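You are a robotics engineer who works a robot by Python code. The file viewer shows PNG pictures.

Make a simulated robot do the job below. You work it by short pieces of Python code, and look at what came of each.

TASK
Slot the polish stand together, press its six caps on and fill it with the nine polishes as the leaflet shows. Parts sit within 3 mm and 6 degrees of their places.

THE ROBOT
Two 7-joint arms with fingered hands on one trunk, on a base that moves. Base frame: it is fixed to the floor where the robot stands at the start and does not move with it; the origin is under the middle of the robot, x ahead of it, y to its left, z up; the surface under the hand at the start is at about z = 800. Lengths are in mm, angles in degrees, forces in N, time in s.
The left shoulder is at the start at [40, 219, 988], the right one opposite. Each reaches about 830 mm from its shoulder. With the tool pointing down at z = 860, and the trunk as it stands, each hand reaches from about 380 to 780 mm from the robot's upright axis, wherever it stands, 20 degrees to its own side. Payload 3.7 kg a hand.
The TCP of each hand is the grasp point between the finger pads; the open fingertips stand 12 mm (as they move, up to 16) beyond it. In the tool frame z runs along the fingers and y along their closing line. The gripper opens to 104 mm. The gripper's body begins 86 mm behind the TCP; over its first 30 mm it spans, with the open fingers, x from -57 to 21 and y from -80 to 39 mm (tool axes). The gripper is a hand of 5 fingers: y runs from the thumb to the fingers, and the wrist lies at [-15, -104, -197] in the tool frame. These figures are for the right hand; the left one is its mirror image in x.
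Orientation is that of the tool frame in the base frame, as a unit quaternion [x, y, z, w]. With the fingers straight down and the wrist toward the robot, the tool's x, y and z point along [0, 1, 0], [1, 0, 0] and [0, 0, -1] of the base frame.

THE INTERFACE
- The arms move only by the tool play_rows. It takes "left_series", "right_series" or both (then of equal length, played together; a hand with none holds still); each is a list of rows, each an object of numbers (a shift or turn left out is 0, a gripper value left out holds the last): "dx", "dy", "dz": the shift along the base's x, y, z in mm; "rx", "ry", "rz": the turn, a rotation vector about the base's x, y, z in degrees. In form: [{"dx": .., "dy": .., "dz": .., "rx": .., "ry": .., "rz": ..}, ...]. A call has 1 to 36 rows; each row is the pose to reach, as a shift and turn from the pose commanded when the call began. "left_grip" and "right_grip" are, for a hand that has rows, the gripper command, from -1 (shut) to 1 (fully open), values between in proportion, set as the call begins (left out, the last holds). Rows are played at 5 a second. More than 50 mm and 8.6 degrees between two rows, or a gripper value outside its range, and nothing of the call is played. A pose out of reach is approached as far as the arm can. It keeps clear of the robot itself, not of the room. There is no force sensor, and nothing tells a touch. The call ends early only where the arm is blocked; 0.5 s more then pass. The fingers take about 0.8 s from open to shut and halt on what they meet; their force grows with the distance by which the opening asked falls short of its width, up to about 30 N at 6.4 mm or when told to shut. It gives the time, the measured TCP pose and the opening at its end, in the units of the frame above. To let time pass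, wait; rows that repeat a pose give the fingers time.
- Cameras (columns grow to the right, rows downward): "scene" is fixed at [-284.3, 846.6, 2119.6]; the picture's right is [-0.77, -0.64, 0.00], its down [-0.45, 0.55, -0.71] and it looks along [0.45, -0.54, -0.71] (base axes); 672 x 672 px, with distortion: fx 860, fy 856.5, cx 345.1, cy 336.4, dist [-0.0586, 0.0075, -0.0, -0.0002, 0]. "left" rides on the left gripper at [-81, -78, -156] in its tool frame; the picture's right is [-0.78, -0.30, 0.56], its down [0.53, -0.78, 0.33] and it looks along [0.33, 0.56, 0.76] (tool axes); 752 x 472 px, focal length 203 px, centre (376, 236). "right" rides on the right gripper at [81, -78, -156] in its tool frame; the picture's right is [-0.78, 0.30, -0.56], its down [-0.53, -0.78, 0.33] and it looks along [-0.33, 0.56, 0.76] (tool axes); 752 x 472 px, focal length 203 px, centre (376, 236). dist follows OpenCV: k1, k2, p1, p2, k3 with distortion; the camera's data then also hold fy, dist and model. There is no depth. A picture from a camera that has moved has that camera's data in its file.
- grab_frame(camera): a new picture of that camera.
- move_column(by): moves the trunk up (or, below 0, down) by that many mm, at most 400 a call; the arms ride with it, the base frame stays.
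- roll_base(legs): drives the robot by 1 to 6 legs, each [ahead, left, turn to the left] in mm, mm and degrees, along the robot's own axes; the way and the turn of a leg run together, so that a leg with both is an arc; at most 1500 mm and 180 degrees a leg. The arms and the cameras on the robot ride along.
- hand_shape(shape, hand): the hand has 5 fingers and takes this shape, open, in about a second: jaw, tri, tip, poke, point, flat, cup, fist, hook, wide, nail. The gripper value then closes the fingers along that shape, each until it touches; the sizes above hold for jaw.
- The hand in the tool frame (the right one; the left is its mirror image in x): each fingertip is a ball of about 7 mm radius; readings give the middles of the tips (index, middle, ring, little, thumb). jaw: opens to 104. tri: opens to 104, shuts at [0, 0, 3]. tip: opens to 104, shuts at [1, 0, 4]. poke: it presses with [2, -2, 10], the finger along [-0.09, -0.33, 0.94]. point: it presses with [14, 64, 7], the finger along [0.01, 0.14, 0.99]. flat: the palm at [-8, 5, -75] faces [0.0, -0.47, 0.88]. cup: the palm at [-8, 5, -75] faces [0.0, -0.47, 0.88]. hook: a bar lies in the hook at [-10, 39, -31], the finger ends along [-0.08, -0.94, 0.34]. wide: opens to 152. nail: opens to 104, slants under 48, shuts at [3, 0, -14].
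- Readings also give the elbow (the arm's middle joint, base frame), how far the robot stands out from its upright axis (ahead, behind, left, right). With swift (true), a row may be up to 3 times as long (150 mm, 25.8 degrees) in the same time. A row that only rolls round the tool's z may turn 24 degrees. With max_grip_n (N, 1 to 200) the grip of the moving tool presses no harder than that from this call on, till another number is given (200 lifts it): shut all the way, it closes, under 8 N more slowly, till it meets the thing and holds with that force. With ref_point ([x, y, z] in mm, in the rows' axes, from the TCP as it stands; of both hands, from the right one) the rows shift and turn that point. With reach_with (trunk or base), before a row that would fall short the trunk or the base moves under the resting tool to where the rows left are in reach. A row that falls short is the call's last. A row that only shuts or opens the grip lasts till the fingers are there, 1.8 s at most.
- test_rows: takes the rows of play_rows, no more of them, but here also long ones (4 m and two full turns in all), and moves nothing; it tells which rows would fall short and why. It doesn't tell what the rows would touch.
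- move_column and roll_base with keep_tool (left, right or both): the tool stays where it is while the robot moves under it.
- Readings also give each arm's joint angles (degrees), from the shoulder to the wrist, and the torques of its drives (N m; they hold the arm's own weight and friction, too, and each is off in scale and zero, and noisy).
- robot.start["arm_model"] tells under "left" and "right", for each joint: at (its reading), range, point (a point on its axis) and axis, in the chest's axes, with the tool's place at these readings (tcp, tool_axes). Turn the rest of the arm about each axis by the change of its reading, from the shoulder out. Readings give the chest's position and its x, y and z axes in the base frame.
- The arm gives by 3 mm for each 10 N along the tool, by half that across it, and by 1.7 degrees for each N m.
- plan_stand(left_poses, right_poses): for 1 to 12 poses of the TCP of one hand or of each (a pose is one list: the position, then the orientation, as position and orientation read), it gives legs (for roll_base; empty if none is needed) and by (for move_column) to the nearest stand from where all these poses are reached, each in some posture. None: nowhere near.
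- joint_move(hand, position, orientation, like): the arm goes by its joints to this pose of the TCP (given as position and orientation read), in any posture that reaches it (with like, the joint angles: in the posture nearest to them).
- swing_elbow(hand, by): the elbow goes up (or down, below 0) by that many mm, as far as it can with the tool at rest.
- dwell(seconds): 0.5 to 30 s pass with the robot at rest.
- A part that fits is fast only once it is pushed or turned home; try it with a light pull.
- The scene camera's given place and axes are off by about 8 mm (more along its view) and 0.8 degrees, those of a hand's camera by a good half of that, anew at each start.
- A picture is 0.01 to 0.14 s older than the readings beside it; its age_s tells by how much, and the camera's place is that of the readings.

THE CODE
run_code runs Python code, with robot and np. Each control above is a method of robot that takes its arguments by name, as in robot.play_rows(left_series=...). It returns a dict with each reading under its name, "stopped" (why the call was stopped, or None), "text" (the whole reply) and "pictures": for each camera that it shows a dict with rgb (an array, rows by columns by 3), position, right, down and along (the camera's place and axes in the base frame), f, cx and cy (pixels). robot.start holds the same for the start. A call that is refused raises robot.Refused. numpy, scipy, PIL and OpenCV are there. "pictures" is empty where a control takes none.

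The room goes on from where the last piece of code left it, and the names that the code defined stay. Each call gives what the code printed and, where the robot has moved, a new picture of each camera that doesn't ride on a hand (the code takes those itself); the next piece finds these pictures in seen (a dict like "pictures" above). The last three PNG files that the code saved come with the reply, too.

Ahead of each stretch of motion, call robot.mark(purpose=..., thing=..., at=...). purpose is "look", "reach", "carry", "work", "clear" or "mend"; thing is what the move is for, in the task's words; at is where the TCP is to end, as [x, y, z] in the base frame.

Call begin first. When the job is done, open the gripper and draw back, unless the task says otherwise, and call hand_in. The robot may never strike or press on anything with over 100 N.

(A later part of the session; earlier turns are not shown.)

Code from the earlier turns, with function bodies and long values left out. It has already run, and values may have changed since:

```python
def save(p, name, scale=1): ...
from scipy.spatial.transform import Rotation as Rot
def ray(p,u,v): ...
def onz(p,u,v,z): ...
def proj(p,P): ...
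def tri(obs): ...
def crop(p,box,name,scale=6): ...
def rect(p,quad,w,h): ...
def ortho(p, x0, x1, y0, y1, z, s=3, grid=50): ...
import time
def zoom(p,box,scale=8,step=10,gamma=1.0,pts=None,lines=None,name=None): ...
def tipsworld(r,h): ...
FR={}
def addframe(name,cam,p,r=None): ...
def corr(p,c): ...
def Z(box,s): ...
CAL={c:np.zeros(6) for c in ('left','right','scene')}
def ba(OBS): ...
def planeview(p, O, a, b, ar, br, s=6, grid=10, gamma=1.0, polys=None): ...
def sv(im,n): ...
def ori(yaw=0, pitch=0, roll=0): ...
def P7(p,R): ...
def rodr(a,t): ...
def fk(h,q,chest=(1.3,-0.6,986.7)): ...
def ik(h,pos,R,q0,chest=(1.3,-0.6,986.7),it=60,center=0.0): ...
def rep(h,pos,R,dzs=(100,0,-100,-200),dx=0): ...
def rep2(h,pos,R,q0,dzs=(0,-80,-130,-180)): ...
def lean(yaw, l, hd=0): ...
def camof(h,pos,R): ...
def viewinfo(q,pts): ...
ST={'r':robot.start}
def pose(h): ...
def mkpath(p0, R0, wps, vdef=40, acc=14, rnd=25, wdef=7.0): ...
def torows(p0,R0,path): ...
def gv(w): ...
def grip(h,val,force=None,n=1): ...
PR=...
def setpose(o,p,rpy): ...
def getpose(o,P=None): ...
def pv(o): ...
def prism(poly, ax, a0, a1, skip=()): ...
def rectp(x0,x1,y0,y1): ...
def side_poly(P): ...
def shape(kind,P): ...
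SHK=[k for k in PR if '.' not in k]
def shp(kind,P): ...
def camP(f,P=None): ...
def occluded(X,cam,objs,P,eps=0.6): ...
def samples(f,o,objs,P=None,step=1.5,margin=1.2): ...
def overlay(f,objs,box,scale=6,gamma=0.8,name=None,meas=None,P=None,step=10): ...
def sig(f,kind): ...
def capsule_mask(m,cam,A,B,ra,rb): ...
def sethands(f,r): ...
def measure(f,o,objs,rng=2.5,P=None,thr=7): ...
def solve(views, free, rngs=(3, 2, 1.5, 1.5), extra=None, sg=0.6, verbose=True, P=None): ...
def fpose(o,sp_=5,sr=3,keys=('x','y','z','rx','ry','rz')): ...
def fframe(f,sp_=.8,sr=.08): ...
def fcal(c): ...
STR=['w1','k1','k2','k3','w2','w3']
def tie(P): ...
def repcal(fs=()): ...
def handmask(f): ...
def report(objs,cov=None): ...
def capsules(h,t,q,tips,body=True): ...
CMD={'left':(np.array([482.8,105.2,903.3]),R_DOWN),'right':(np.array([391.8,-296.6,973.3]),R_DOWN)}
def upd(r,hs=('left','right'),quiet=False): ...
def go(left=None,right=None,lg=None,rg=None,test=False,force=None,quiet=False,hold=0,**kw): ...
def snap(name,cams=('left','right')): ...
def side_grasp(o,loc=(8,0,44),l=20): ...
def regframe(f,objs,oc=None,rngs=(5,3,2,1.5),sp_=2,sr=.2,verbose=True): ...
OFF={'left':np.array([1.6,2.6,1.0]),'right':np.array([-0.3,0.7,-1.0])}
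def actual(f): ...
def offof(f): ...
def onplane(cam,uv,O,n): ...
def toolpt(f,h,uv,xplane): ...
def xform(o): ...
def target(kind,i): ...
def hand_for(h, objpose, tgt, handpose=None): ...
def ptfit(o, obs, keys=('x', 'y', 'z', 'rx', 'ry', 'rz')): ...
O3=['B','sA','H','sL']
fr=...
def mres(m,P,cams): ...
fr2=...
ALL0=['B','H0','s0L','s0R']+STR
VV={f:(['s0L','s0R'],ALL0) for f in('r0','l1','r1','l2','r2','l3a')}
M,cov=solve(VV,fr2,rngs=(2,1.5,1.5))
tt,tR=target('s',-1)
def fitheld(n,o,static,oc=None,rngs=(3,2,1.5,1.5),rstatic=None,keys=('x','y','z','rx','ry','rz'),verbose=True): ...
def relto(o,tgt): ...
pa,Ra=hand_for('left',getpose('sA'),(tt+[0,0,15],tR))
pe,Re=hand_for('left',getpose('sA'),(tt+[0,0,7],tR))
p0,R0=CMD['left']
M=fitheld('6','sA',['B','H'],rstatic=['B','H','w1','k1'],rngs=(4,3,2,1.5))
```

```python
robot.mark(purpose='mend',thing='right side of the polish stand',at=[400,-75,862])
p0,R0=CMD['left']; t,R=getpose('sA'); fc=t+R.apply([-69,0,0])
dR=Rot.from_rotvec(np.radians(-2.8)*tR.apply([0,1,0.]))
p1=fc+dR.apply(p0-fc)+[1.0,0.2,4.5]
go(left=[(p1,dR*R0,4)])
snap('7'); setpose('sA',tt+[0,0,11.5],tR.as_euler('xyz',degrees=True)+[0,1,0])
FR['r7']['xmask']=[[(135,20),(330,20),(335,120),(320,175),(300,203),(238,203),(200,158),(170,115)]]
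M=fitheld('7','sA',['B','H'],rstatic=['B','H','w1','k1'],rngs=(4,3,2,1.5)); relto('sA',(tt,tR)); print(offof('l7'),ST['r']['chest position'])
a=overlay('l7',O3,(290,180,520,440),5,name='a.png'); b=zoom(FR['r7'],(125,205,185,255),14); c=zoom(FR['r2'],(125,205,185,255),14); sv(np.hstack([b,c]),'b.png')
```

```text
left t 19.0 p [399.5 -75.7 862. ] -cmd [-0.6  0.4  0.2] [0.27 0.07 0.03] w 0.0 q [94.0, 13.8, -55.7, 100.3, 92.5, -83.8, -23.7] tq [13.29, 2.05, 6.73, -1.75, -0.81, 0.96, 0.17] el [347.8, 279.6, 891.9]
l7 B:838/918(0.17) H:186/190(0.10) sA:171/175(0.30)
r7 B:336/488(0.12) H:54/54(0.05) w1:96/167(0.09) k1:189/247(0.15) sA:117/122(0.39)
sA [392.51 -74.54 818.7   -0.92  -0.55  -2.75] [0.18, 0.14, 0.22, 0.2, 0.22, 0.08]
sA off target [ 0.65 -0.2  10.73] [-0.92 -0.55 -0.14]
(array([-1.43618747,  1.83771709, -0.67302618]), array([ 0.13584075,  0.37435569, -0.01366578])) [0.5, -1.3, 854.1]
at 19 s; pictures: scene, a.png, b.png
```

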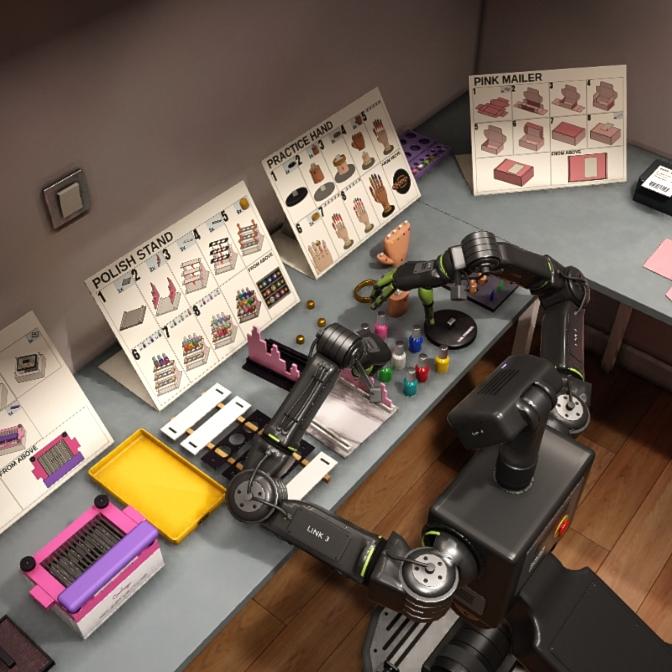

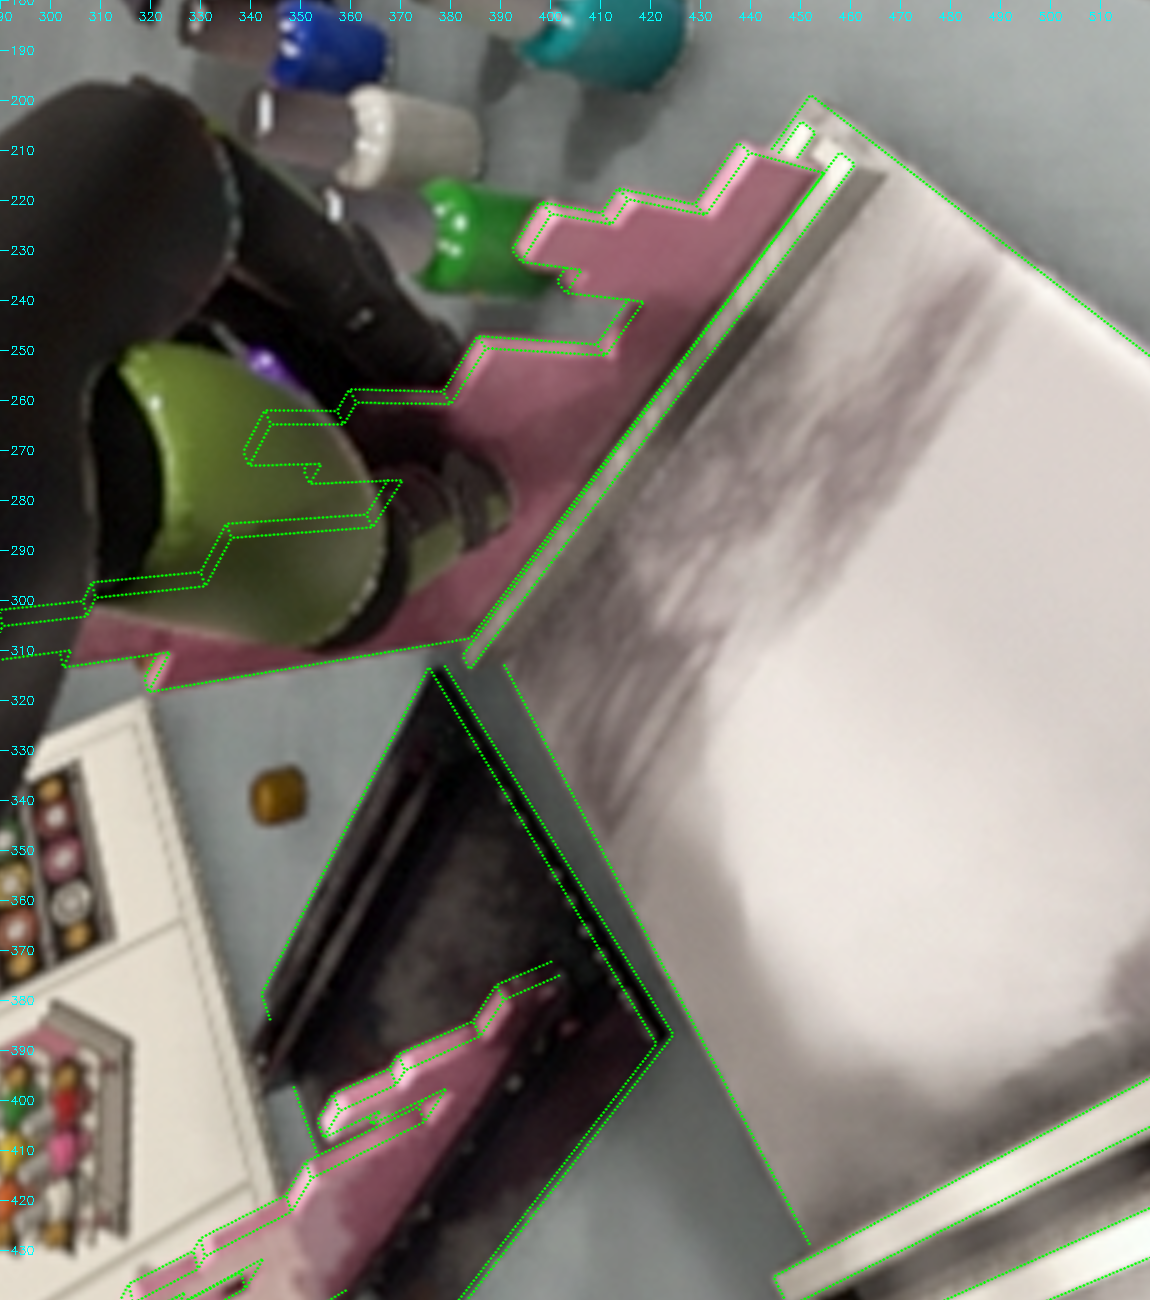

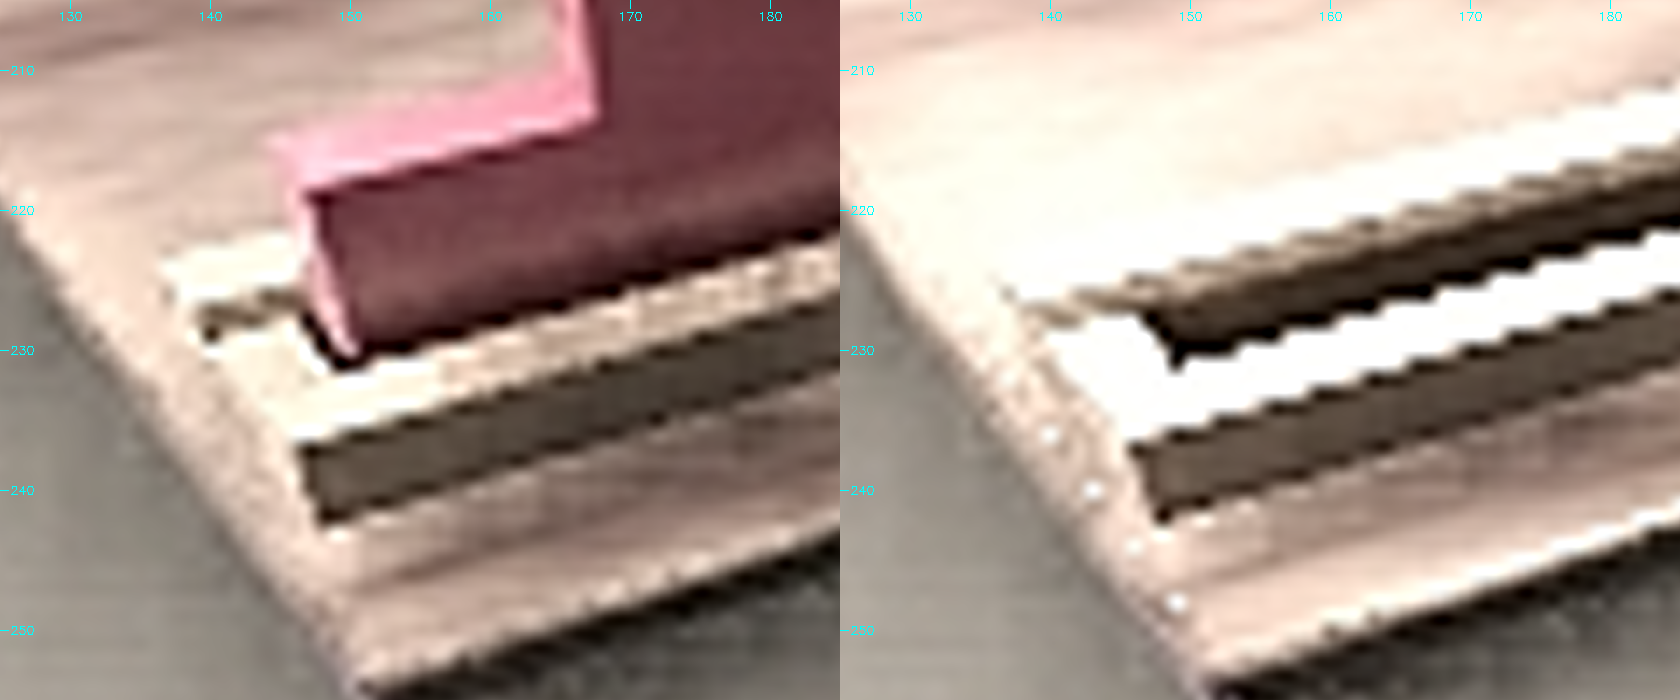

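```python
robot.mark(purpose='work',thing='right side of the polish stand',at=[400,-75,850])
PR['eh']=11.
p0,R0=CMD['left']
go(left=[(p0+[-0.3,0.1,-9],R0,3)])
snap('8'); setpose('sA',tt+[0,0,3],tR.as_euler('xyz',degrees=True))
FR['r8']['xmask']=[[(135,20),(330,20),(335,120),(320,175),(300,208),(238,208),(200,160),(170,115)]]
M=fitheld('8','sA',['B','H'],rstatic=['B','H','w1','k1'],rngs=(4,3,2,1.5)); relto('sA',(tt,tR)); print(offof('l8'),ST['r']['chest position'])
a=overlay('l8',O3,(290,180,520,440),5,name='a.png'); b=overlay('r8',O3,(120,100,340,270),6,name='b.png')
```

```text
left t 20.0 p [399.5 -74.4 855.4] -cmd [-0.3  1.6  2.6] [0.16 0.08 0.01] w 0.0 q [93.2, 14.1, -56.0, 101.1, 91.9, -83.3, -23.6] tq [11.7, 2.98, 5.4, -2.17, -1.01, 0.45, 0.13] el [351.3, 280.9, 883.1]
l8 B:887/957(0.19) H:179/191(0.09) sA:91/93(0.15)
r8 B:312/451(0.12) H:52/52(0.07) w1:96/166(0.08) k1:154/220(0.18) sA:59/62(0.13)
sA [392.42 -74.51 812.59  -1.1   -0.43  -2.8 ] [0.26, 0.21, 0.35, 0.31, 0.35, 0.1]
sA off target [ 0.57 -0.18  4.63] [-1.1  -0.42 -0.19]
(array([-2.00849213,  2.88978071,  2.10827297]), array([ 0.05316924,  0.20079648, -0.01458213])) [0.2, -1.3, 854.1]
at 20 s; pictures: scene, a.png, b.png
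```

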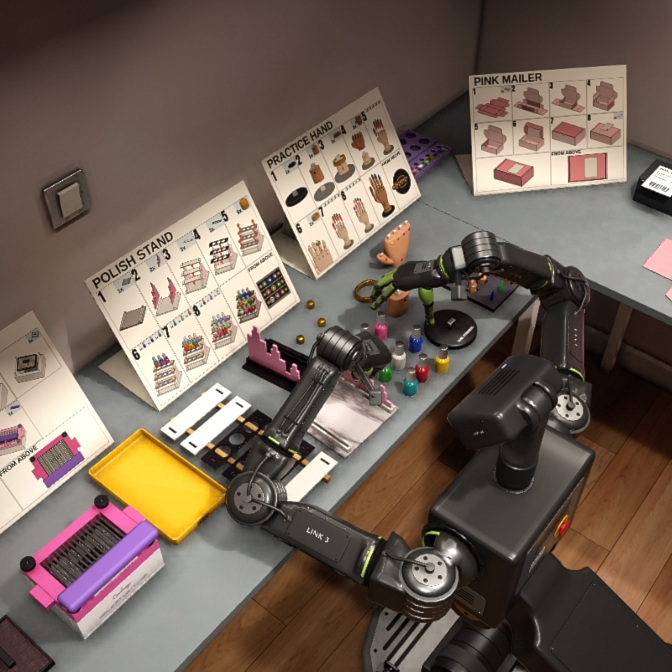

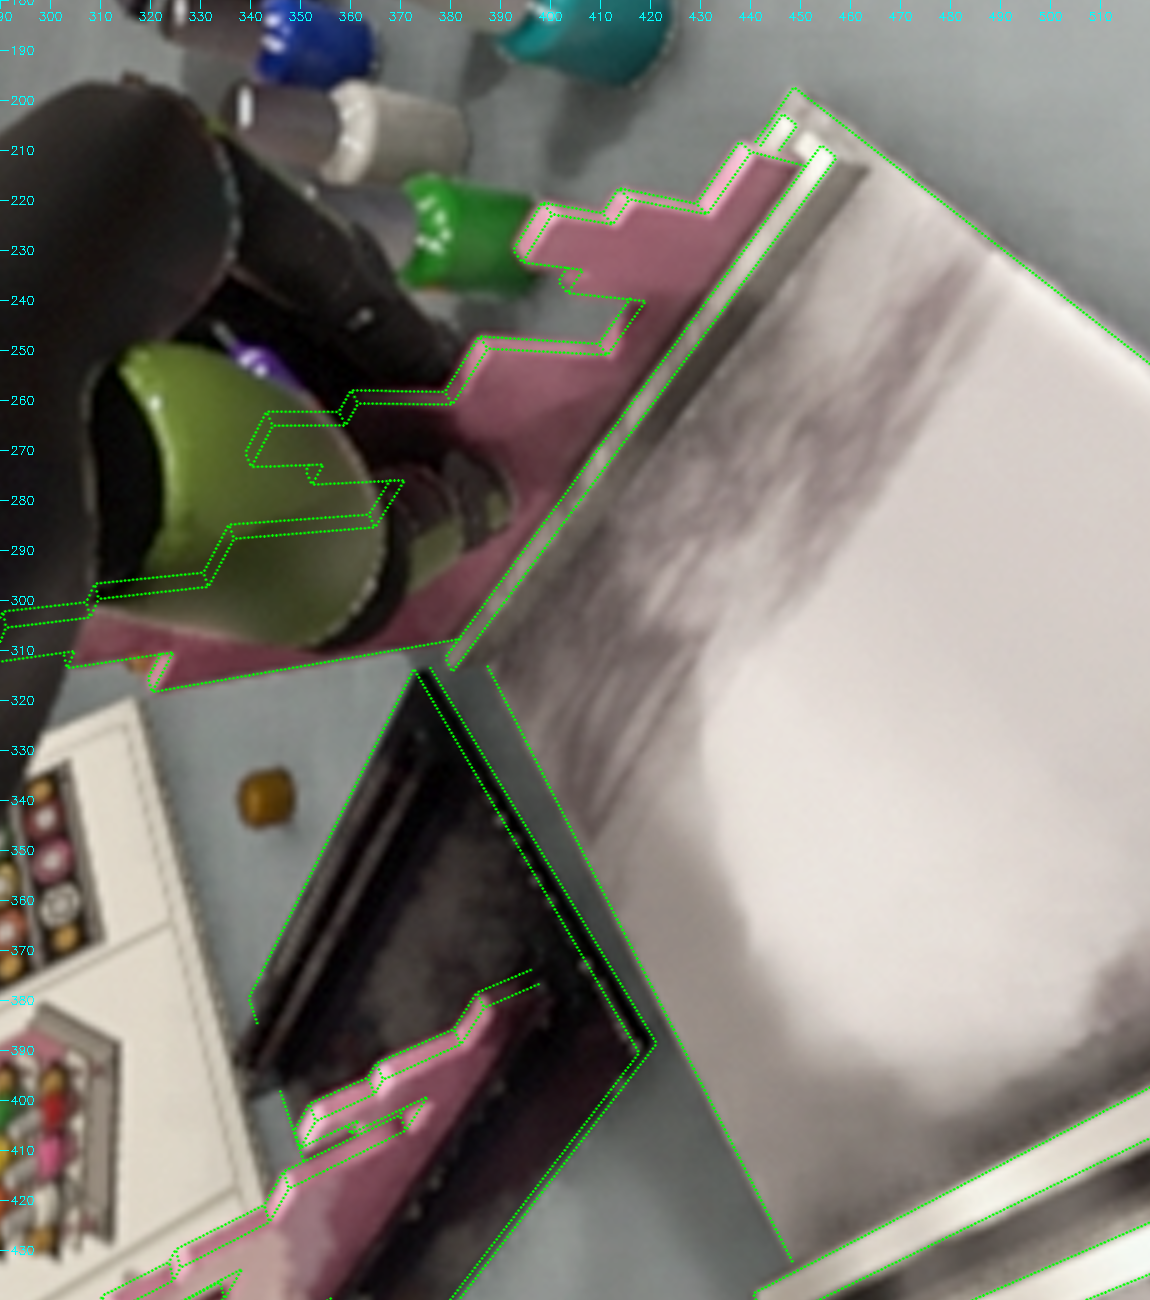

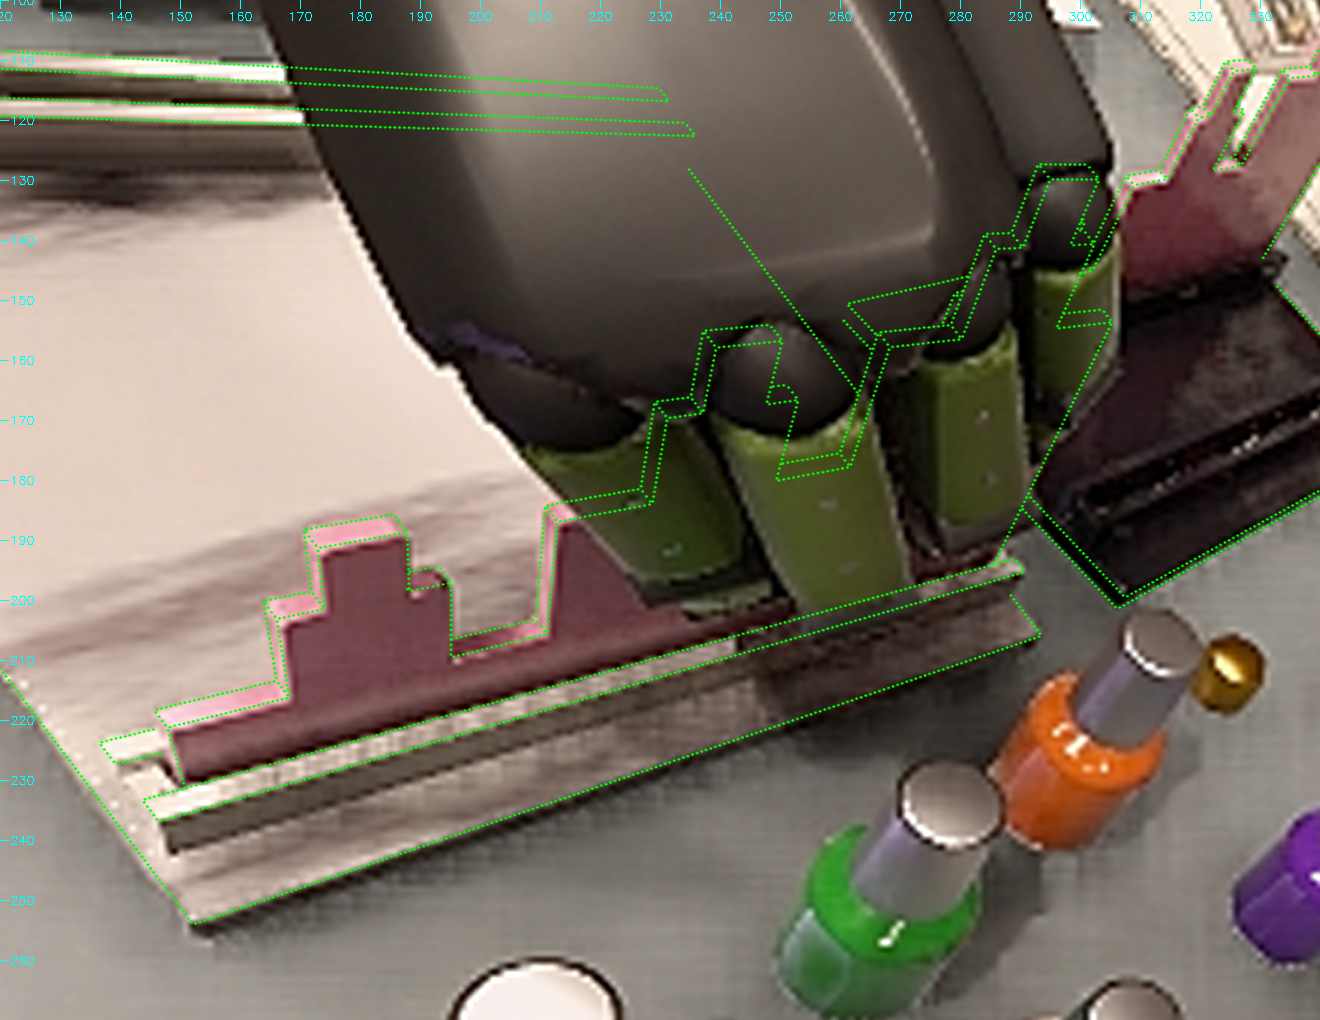

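```python
p0,R0=CMD['left']
go(left=[(p0+[0.6,-1.6,-8],Rot.from_rotvec(np.radians([0.8,0,0]))*R0,3)])
snap('9'); setpose('sA',tt+[0,0,0.5],tR.as_euler('xyz',degrees=True))
FR['r9']['xmask']=[[(135,20),(330,20),(335,120),(320,175),(300,210),(238,210),(198,163),(165,115)]]
M=fitheld('9','sA',['B','H'],rstatic=['B','H','w1','k1'],rngs=(4,3,2,1.5)); relto('sA',(tt,tR)); print(offof('l9'),ST['r']['chest position'],ST['r']['left_fingertips'])
b=overlay('r9',O3,(120,100,340,270),6,name='b.png')
```

```text
left t 20.9 p [400.  -76.5 850. ] -cmd [-0.4  1.1  5.2] [-0.36 -0.19  0.19] w 0.0 q [93.0, 14.0, -56.5, 101.2, 91.4, -83.3, -23.6] tq [8.62, 2.02, 1.48, -1.17, -0.44, -0.55, 0.28] el [350.6, 280.1, 880.7]
l9 B:902/978(0.20) H:181/192(0.12) sA:95/96(0.17)
r9 B:299/435(0.12) H:52/52(0.06) w1:98/166(0.08) k1:147/204(0.15) sA:55/59(0.12)
sA [392.37 -74.55 808.93  -0.16   0.08  -2.84] [0.28, 0.23, 0.38, 0.32, 0.38, 0.1]
sA off target [ 0.51 -0.21  0.97] [-0.16  0.08 -0.23]
(array([-0.81221509,  2.25493118,  5.28137786]), array([-0.49229409, -0.10961775,  0.1272939 ])) [-1.1, -1.4, 854.1] [[-4.9, 6.0, 3.9], [9.9, 3.0, 3.1], [26.5, 0.8, -0.1], [43.4, 1.9, -11.7], [-1.1, -7.0, 2.1]]
at 21 s; pictures: scene, b.png
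```

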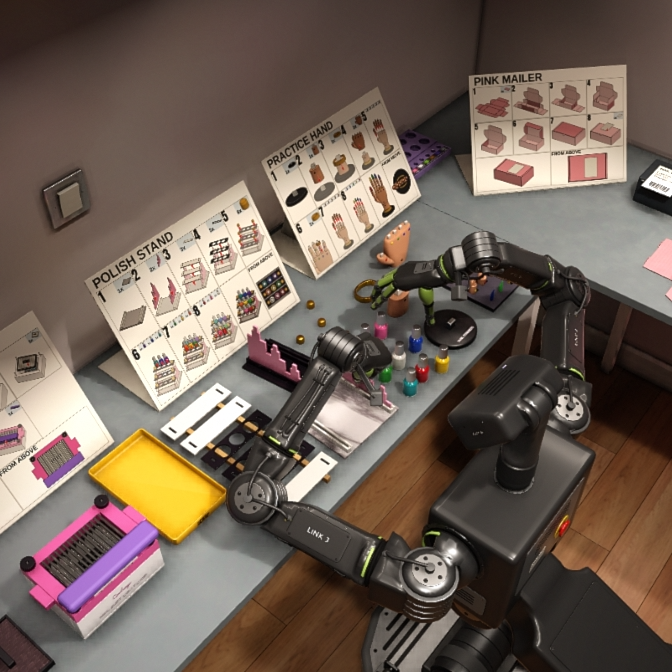

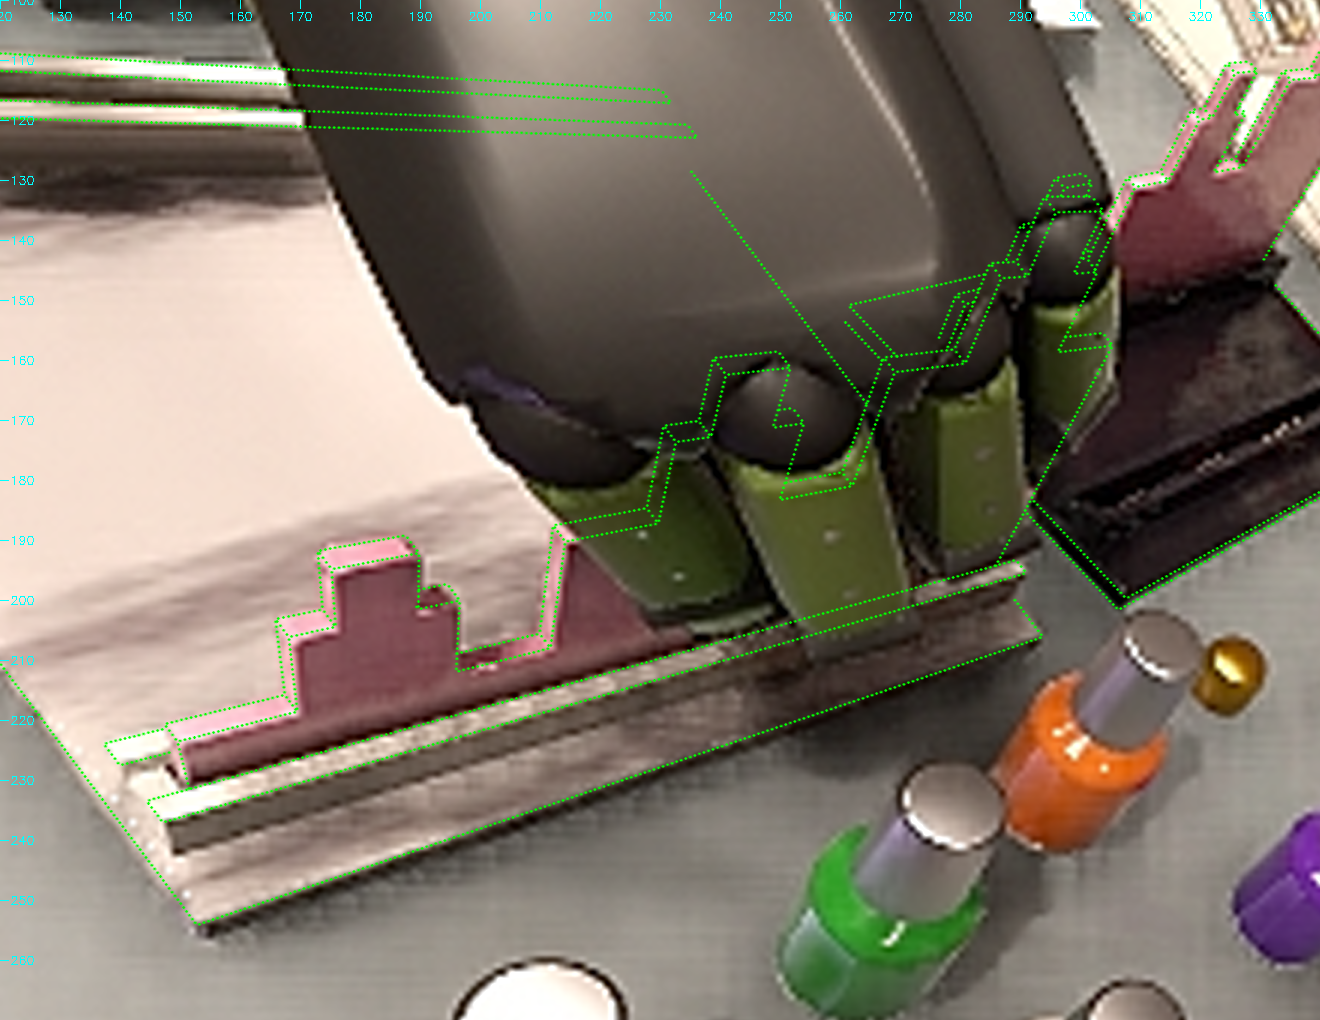

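```python
p0,R0=CMD['left']
go(left=[(p0+[0,-0.3,-3],R0,3)])
snap('10'); FR['r10']['xmask']=FR['r9']['xmask']
M=fitheld('10','sA',['B','H'],rstatic=['B','H','w1','k1'],rngs=(2,1.5),verbose=False); relto('sA',(tt,tR)); print(offof('l10'),ST['r']['left_fingertips'])
go(left=[(p0+[0,0.6,9],R0,4)])
snap('11'); FR['r11']['xmask']=FR['r9']['xmask']
for k in('x','y','z','rx','ry','rz'): PR['B1.'+k]=PR['B.'+k]
fr={**fpose('sA'),**fpose('B1'),**fframe('l11',1.5,.15),**fframe('r11',1.,.1)}
M,cov=solve({'l11':(['B1','H','sA'],['B1','sA']),'r11':(['B1','H','sA','w1','k1'],['B1','sA'])},fr,rngs=(4,3,2,1.5)); report(['B','B1','sA'],cov); print(offof('l11'))
t,R=getpose('B1'); relto('sA',(t+R.apply([0,-PR['gs']/2,0]),R))
a=zoom(FR['r10'],(125,180,205,270),9); b=zoom(FR['r11'],(125,180,205,270),9); sv(np.hstack([a,b]),'b.png')
```

```text
left t 21.5 p [399.3 -75.5 850.2] -cmd [-1.1  2.4  8.4] [-0.53 -0.28  0.39] w 0.0 q [92.9, 13.9, -56.6, 101.5, 91.0, -83.1, -23.3] tq [6.36, 0.88, -0.96, -0.76, 0.33, -1.05, 0.4] el [350.6, 280.1, 880.7]
sA [392.39 -74.59 809.16   0.24  -0.02  -2.89] [0.29, 0.23, 0.4, 0.33, 0.4, 0.11]
sA off target [ 0.53 -0.26  1.19] [ 0.24 -0.02 -0.27]
(array([-0.83566591,  3.06036473,  8.46116626]), array([-0.36383709, -0.25188784,  0.48981415])) [[-4.9, 6.1, 2.9], [9.9, 3.0, 3.1], [26.6, 1.6, 0.1], [43.4, 1.9, -11.7], [0.6, -6.9, 2.6]]
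left t 22.8 p [399.8 -76.2 854.8] -cmd [-0.6  0.8  1. ] [0.15 0.11 0.18] w 0.0 q [93.5, 13.7, -56.2, 100.6, 91.9, -83.9, -23.6] tq [12.96, 1.64, 6.59, -2.47, -0.87, 0.68, 0.15] el [349.7, 280.0, 886.2]
l11 B1:873/954(0.18) H:191/211(0.09) sA:102/105(0.12)
r11 B1:317/455(0.13) H:58/61(0.07) sA:58/62(0.16) w1:96/167(0.09) k1:178/237(0.16)
B [394.78 -10.42 807.97   0.     0.    -2.61] [0.0, 0.0, 0.0, 0.0, 0.0, 0.0]
B1 [394.59 -10.45 807.95   0.03  -0.11  -2.58] [0.19, 0.15, 0.18, 0.08, 0.07, 0.06]
sA [392.38 -74.29 811.54  -0.02   0.25  -2.72] [0.31, 0.26, 0.42, 0.29, 0.36, 0.1]
(array([-1.65625875,  1.80932573,  0.6478537 ]), array([0.07672275, 0.17181019, 0.0947923 ]))
sA off target [0.68 0.09 3.63] [-0.04  0.37 -0.13]
at 23 s; pictures: scene, b.png
```

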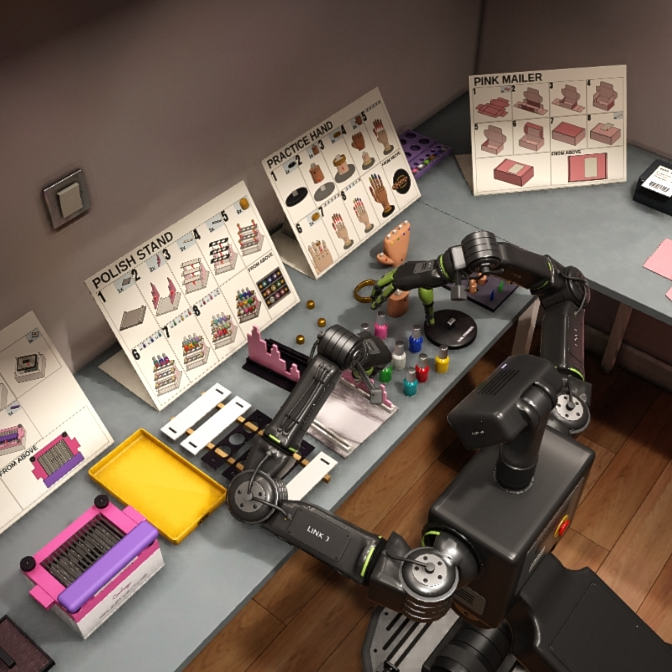

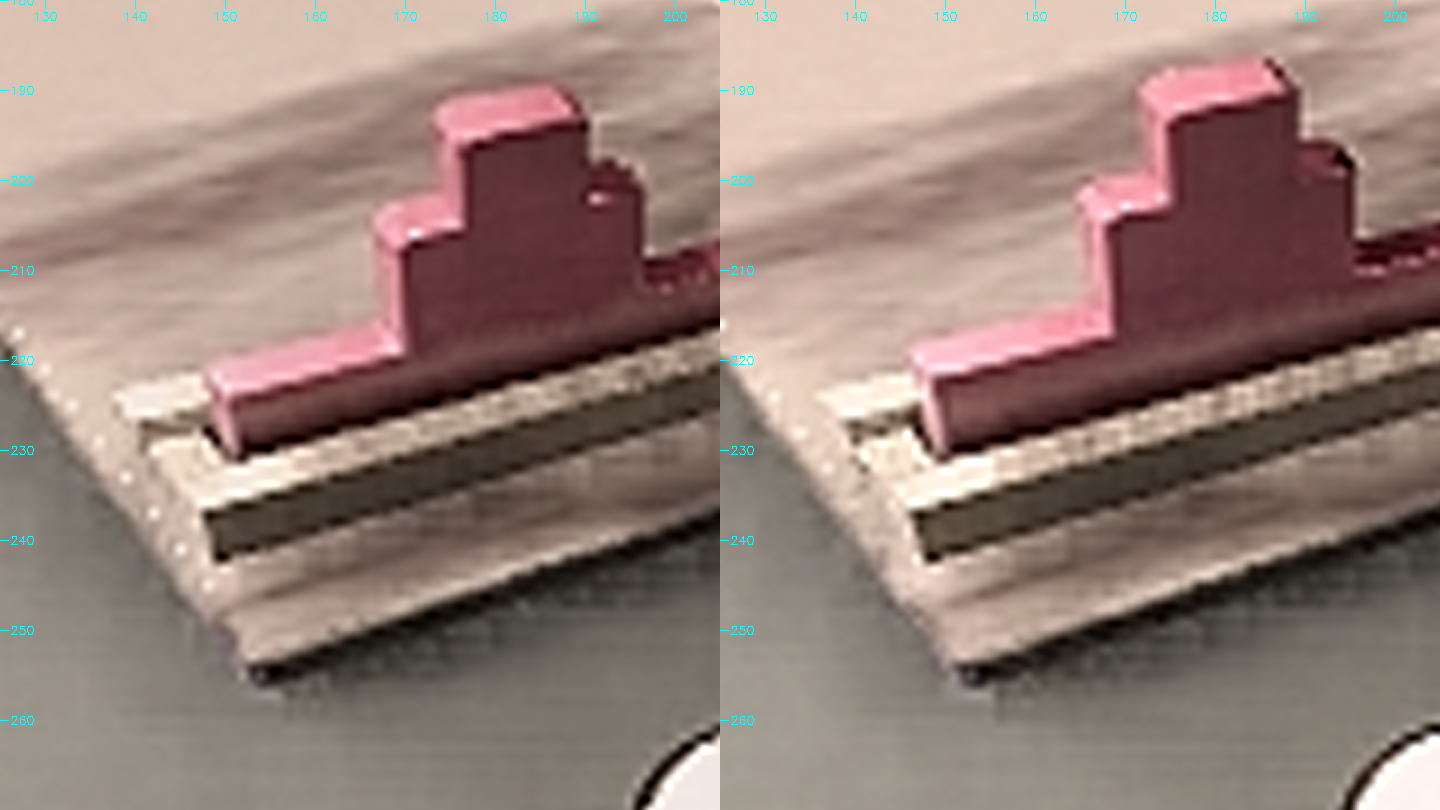

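```python
pa,Ra=actual('l4')
tS,RS=np.array([392.29,-75.43,824.65]),Rot.from_euler('xyz',[-0.06,0.52,-3.13],degrees=True)
REL_p=RS.inv().apply(pa-tS); REL_R=RS.inv()*Ra; print(REL_p)
go(left=[(p0+[0,0.2,2.5],R0,3)])
robot.mark(purpose='clear',thing='right side of the polish stand',at=[400,-76,950])
p1=CMD['left'][0]
r=go(left=[(p1,R0)],lg=gv(22)); print(r['left_fingertips'])
t,R=getpose('sL'); gp=t+R.apply(REL_p); gR=R*REL_R; OFF['left']=np.array([-0.3,1.8,0.5]); print(gp)
up=R.apply([-0.25,0,0.97])
robot.mark(purpose='reach',thing='left side of the polish stand',at=gp.round(0).tolist())
go(left=[(p1+[0,0,105],R0,25),(gp-OFF['left']+up*108,gR,35),(gp-OFF['left']+up*55,gR,22)],rnd=14)
snap('12')
setpose('sR',tt+[0,0,1.1],tR.as_euler('xyz',degrees=True))
OO=['B','H','sL','sR']
fr={**fpose('sR'),**fpose('sL'),**fpose('H',keys=('x','y','rz')),**fframe('l12',1.5,.15),**fframe('r12',1.,.1)}
M,cov=solve({'l12':(OO,OO),'r12':(OO+['w1','k1'],OO)},fr,rngs=(4,3,2,1.5)); report(OO,cov); relto('sR',(tt,tR)); print(offof('l12'))
overlay('l12',OO,(330,0,752,400),3,name='a.png'); overlay('r12',OO,(30,40,400,270),4,name='b.png')
```

```text
[ 8.31442111  0.05890986 41.63556425]
left t 23.8 p [398.2 -77.4 850.9] -cmd [-2.2 -0.   3.6] [-0.11  0.03  0.24] w 0.0 q [93.0, 13.8, -56.4, 101.1, 91.3, -83.4, -23.4] tq [10.74, 0.63, 3.36, -1.6, -0.13, -0.13, 0.22] el [351.3, 279.3, 882.1]
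left t 25.1 p [400.7 -75.8 847.9] -cmd [0.3 1.6 0.6] [0.15 0.11 0.18] w 22.5 q [92.7, 13.8, -56.7, 101.3, 91.1, -83.4, -23.6] tq [12.36, 1.09, 6.18, -2.12, -0.39, 0.84, 0.31] el [350.5, 279.5, 883.3]
[[-5.6, 18.1, 4.3], [11.1, 17.9, 4.2], [28.6, 18.5, -0.7], [42.7, 20.8, -11.5], [-0.1, -18.3, 2.5]]
[573.60501064  -6.7632807  847.4098807 ]
left t 28.0 p [560.1 -10.2 898.9] -cmd [-0.1 -0.2 -1.4] [-0.1   0.23  0.  ] w 22.8 q [98.9, 11.0, -54.0, 61.1, 92.9, -88.8, -48.8] tq [15.67, 1.66, 4.99, -0.12, -0.01, 0.85, 0.33] el [349.5, 263.2, 921.8]
l12 B:938/951(0.10) H:196/196(0.11) sL:86/109(0.14) sR:298/312(0.30)
r12 B:532/781(0.11) H:84/85(0.08) sL:47/50(0.12) sR:176/197(0.18) w1:96/167(0.10) k1:230/332(0.18)
B [394.78 -10.42 807.97   0.     0.    -2.61] [0.0, 0.0, 0.0, 0.0, 0.0, 0.0]
H [568.27 -35.58 804.47   0.     0.     5.88] [0.12, 0.11, 0.0, 0.0, 0.0, 0.09]
sL [565.85  -7.42 806.16   0.19  -0.46   6.1 ] [0.33, 0.25, 0.38, 0.29, 0.36, 0.14]
sR [392.77 -74.13 809.52   0.17  -0.59  -2.53] [0.09, 0.16, 0.09, 0.15, 0.08, 0.09]
sR off target [0.9  0.23 1.56] [ 0.17 -0.59  0.09]
(array([-1.03508054, -0.05717039, -1.80648144]), array([-0.16350658,  0.26215995,  0.02517797]))
at 28 s; pictures: scene, a.png, b.png
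```

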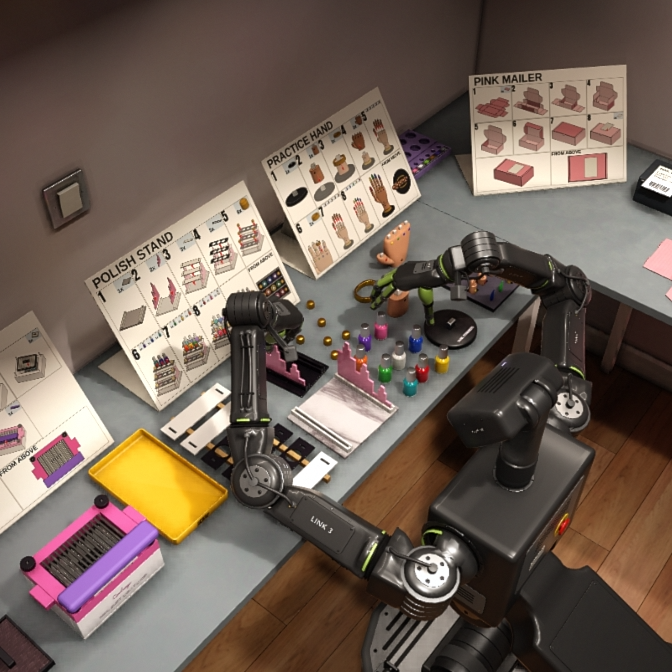

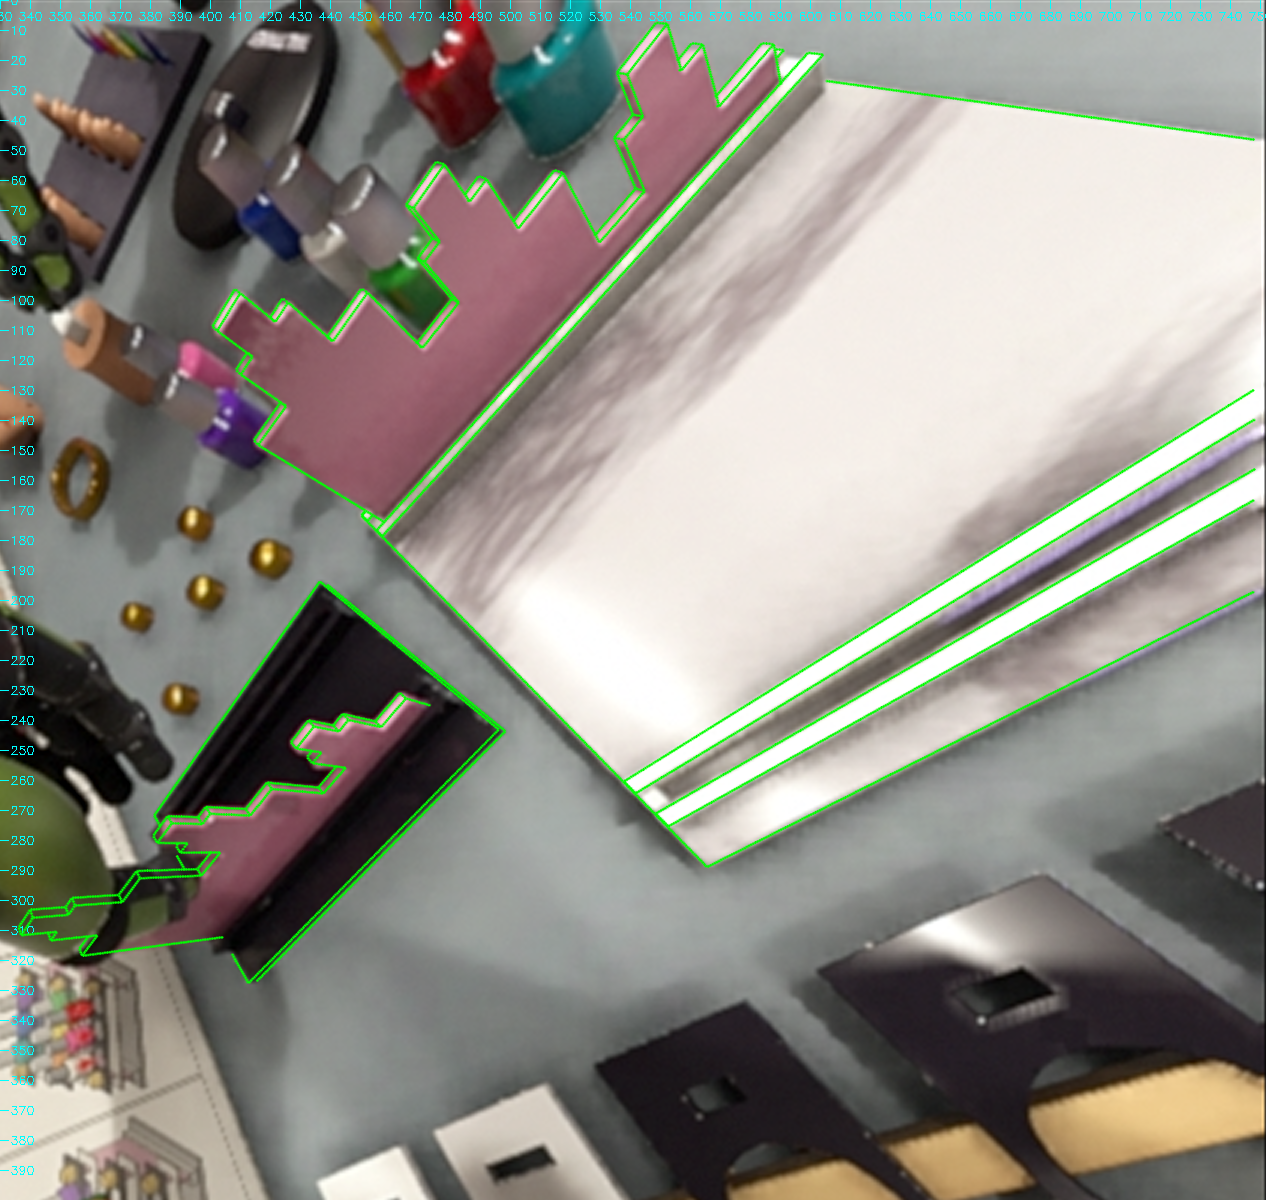

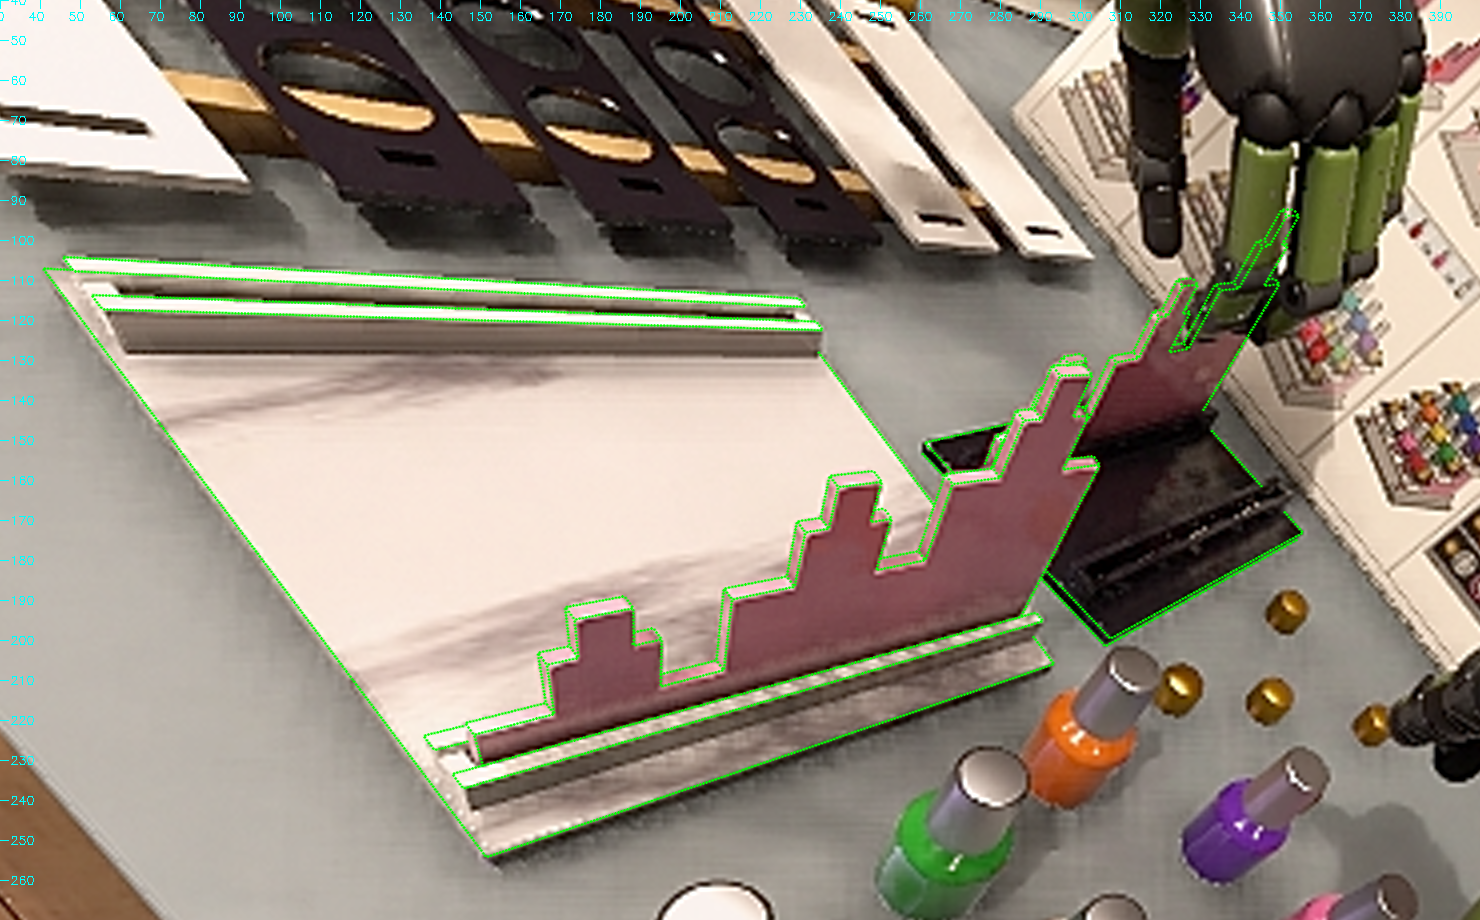

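```python
setpose('sA3',(389.85,-76.43,836.5),(-.83,-.6,10.24)); setpose('sA4',(392.29,-75.43,824.65),(-.06,.52,-3.13))
PR['sR.ry']=0.; PR['sL.ry']=0.; PR.update(rise=30.,sp=46.)
OO=['B','H','sL','sR']+STR
VG={f:(ALL0,ALL0) for f in('l0','r0','l1','r1','l2','r2','l3a')}
VG.update({f:(OO,OO) for f in('l12','r12')})
for n in'34':
    oo=['B','H','sL','sA'+n]+STR
    VG['l'+n]=(oo,oo); VG['r'+n]=(['B','H','sA'+n,'w1','k1'],oo)
fg={}
for f in VG: fg.update(fframe(f))
for c in('left','right'): fg.update(fcal(c)); fg['bias_s_'+c]=(0,.3)
for o in ['B','H','H0']+STR: fg.update(fpose(o,keys=('x','y','z','rz')))
for o in ['sL','sR','s0L','s0R']: fg.update(fpose(o,keys=('x','y','z','rx','rz')))
for o in ['sA3','sA4']: fg.update(fpose(o))
for k in 'bL bW gs gg rw rh rL sL sp h1 rise pw hs tw ht ts wL wW wsl wsw kL kW hd hp HL HW Ht wt'.split(): fg[k]=(None,2)
def tie(P):
    z=np.array([P[o+'.z'] for o in STR]); return np.r_[(z-z.mean())/.05,(P['sL.z']-P['s0L.z'])/.05,(P['s0R.z']-P['s0L.z'])/.05,(P['H0.z']-P['H.z'])/.05]
t0=time.time(); M,cov=solve(VG,fg,extra=tie,rngs=(2,1.5,1.5)); print(time.time()-t0)
print({k:round(PR[k],2) for k in SHK+['bias_s_left','bias_s_right']}); report(OO+['sA3','sA4'],cov); repcal(VG)
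tt,tR=target('s',-1); relto('sR',(tt,tR))
```

```text
l0 B:836/879(0.09) H0:156/162(0.08) s0L:56/59(0.37) s0R:61/68(0.28) w1:172/172(0.11) k1:161/235(0.25) k2:63/130(0.34) k3:123/130(0.09) w2:62/62(0.10) w3:63/63(0.08)
r0 B:694/728(0.11) H0:108/108(0.07) s0L:80/84(0.11) s0R:61/64(0.16) k1:57/83(0.23) k2:172/210(0.15) k3:244/314(0.10) w2:123/132(0.07) w3:107/114(0.06)
l1 B:1106/1148(0.10) H0:194/201(0.11) s0L:106/117(0.30) s0R:151/170(0.22) w1:95/95(0.11) k1:235/332(0.16) k2:107/151(0.20) k3:79/108(0.13) w2:41/41(0.14) w3:17/17(0.03)
r1 B:702/705(0.08) H0:140/140(0.09) s0L:170/176(0.12) s0R:127/135(0.13) k2:12/42(0.93) k3:111/169(0.13) w2:54/75(0.10) w3:33/56(0.06)
l2 B:1056/1150(0.09) H0:200/202(0.11) s0L:137/167(0.29) s0R:75/84(0.20) k3:34/78(0.15) w2:84/84(0.07) w3:53/53(0.07)
r2 B:638/895(0.11) H0:91/92(0.10) s0L:100/102(0.18) s0R:66/71(0.13) w1:95/166(0.08) k1:210/331(0.14) k2:218/305(0.13) k3:198/261(0.11) w2:94/175(0.10) w3:80/146(0.08)
l3a B:846/866(0.13) H0:248/249(0.10) s0L:208/254(0.34) s0R:68/74(0.22)
l12 B:942/955(0.09) H:197/197(0.09) sL:89/111(0.16) sR:297/308(0.21) k1:24/24(0.09) k2:146/300(0.21) k3:309/405(0.20) w2:133/133(0.06) w3:137/137(0.06)
r12 B:530/780(0.10) H:87/88(0.06) sL:51/54(0.12) sR:182/202(0.13) w1:98/167(0.09) k1:231/331(0.16) k2:227/305(0.14) k3:186/260(0.12) w2:93/175(0.08) w3:79/145(0.07)
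l3 B:917/957(0.13) H:144/145(0.11) sL:113/151(0.22) sA3:180/183(0.12)
r3 B:403/591(0.11) H:64/64(0.05) sA3:139/147(0.10) w1:101/167(0.09) k1:217/307(0.14)
l4 B:808/854(0.11) H:185/186(0.06) sL:136/170(0.27) sA4:174/176(0.09) w1:5/5(0.06)
r4 B:395/562(0.10) H:55/55(0.06) sA4:143/147(0.11) w1:100/167(0.08) k1:237/333(0.14)
12.418323040008545
{'zt': 801.0, 'bL': 151.11, 'bW': 163.05, 'bt': 6.0, 'gs': 127.78, 'gg': 6.44, 'rw': 3.77, 'rh': 12.88, 'gl': 140.5, 'eh': 11.0, 'sL': 137.47, 'sp': 45.93, 'h1': 22.49, 'rise': 29.85, 'pw': 19.68, 'hs': 19.64, 'tw': 9.64, 'ht': 33.67, 'ts': 2.48, 'wL': 155.73, 'wW': 39.93, 'wt': 3.47, 'wsl': 20.93, 'wsw': 4.99, 'kL': 155.4, 'kW': 39.62, 'hd': 30.39, 'hp': 37.89, 'HL': 151.53, 'HW': 99.28, 'Ht': 5.06, 'Hs': 56.5, 'Hrh': 8.0, 'rL': 146.61, 'bias_s_left': 0.43, 'bias_s_right': 0.34}
B [394.66 -10.95 808.47   0.     0.    -2.56] [0.44, 0.44, 1.03, 0.0, 0.0, 0.12]
H [567.75 -35.78 804.99   0.     0.     5.93] [0.54, 0.56, 1.04, 0.0, 0.0, 0.13]
sL [565.24  -7.92 805.87   0.01   0.     6.17] [0.54, 0.56, 1.04, 0.12, 0.0, 0.14]
sR [392.23 -74.75 809.64  -0.05   0.    -2.62] [0.47, 0.49, 1.04, 0.15, 0.0, 0.15]
w1 [343.7  172.83 817.02   0.     0.    -0.45] [0.6, 0.57, 1.03, 0.0, 0.0, 0.13]
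k1 [398.76 172.18 817.07   0.     0.    -0.47] [0.57, 0.56, 1.03, 0.0, 0.0, 0.13]
k2 [453.7  171.65 817.07   0.     0.    -0.5 ] [0.56, 0.57, 1.03, 0.0, 0.0, 0.13]
k3 [508.53 171.26 817.05   0.     0.    -0.43] [0.58, 0.6, 1.03, 0.0, 0.0, 0.13]
w2 [563.5  170.91 817.06   0.     0.    -0.41] [0.63, 0.65, 1.03, 0.0, 0.0, 0.14]
w3 [618.39 170.47 817.05   0.     0.    -0.36] [0.69, 0.72, 1.03, 0.0, 0.0, 0.15]
sA3 [389.61 -77.   836.89  -1.02  -0.51  10.3 ] [0.49, 0.48, 1.03, 0.14, 0.15, 0.14]
sA4 [392.14 -75.94 825.2   -0.19   0.48  -3.05] [0.49, 0.48, 1.04, 0.16, 0.15, 0.14]
left [-2.35  0.64 -3.49  0.19 -0.38 -0.32] 0.27
right [ 0.82  2.65  4.58 -0.13  0.23 -0.19] 0.09
l0 [-0.16  0.52  0.42  0.   -0.   -0.  ]
r0 [-0.06 -0.19 -0.78 -0.06 -0.   -0.05]
l1 [ 0.59 -0.32 -0.55 -0.    0.07 -0.09]
r1 [ 0.74 -0.41  0.28 -0.02 -0.04  0.08]
l2 [ 0.53  0.07  0.43 -0.01 -0.06 -0.06]
r2 [-0.29  0.2  -0.22  0.01 -0.    0.03]
l3a [-0.32  0.88  0.11 -0.01  0.   -0.  ]
l12 [ 0.   -0.39 -0.28 -0.04  0.11 -0.02]
r12 [ 0.45 -0.78  0.11  0.02  0.08 -0.05]
l3 [-0.29 -0.09  0.7  -0.06 -0.05 -0.07]
r3 [-0.29  0.24  0.14  0.01  0.01  0.02]
l4 [-0.13  0.12 -0.63  0.01  0.    0.22]
r4 [-0.6   0.39  0.07  0.01 -0.02 -0.01]
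sR off target [0.42 0.04 1.17] [-0.05  0.   -0.06]
at 28 s; pictures: none, as the robot has not moved
```

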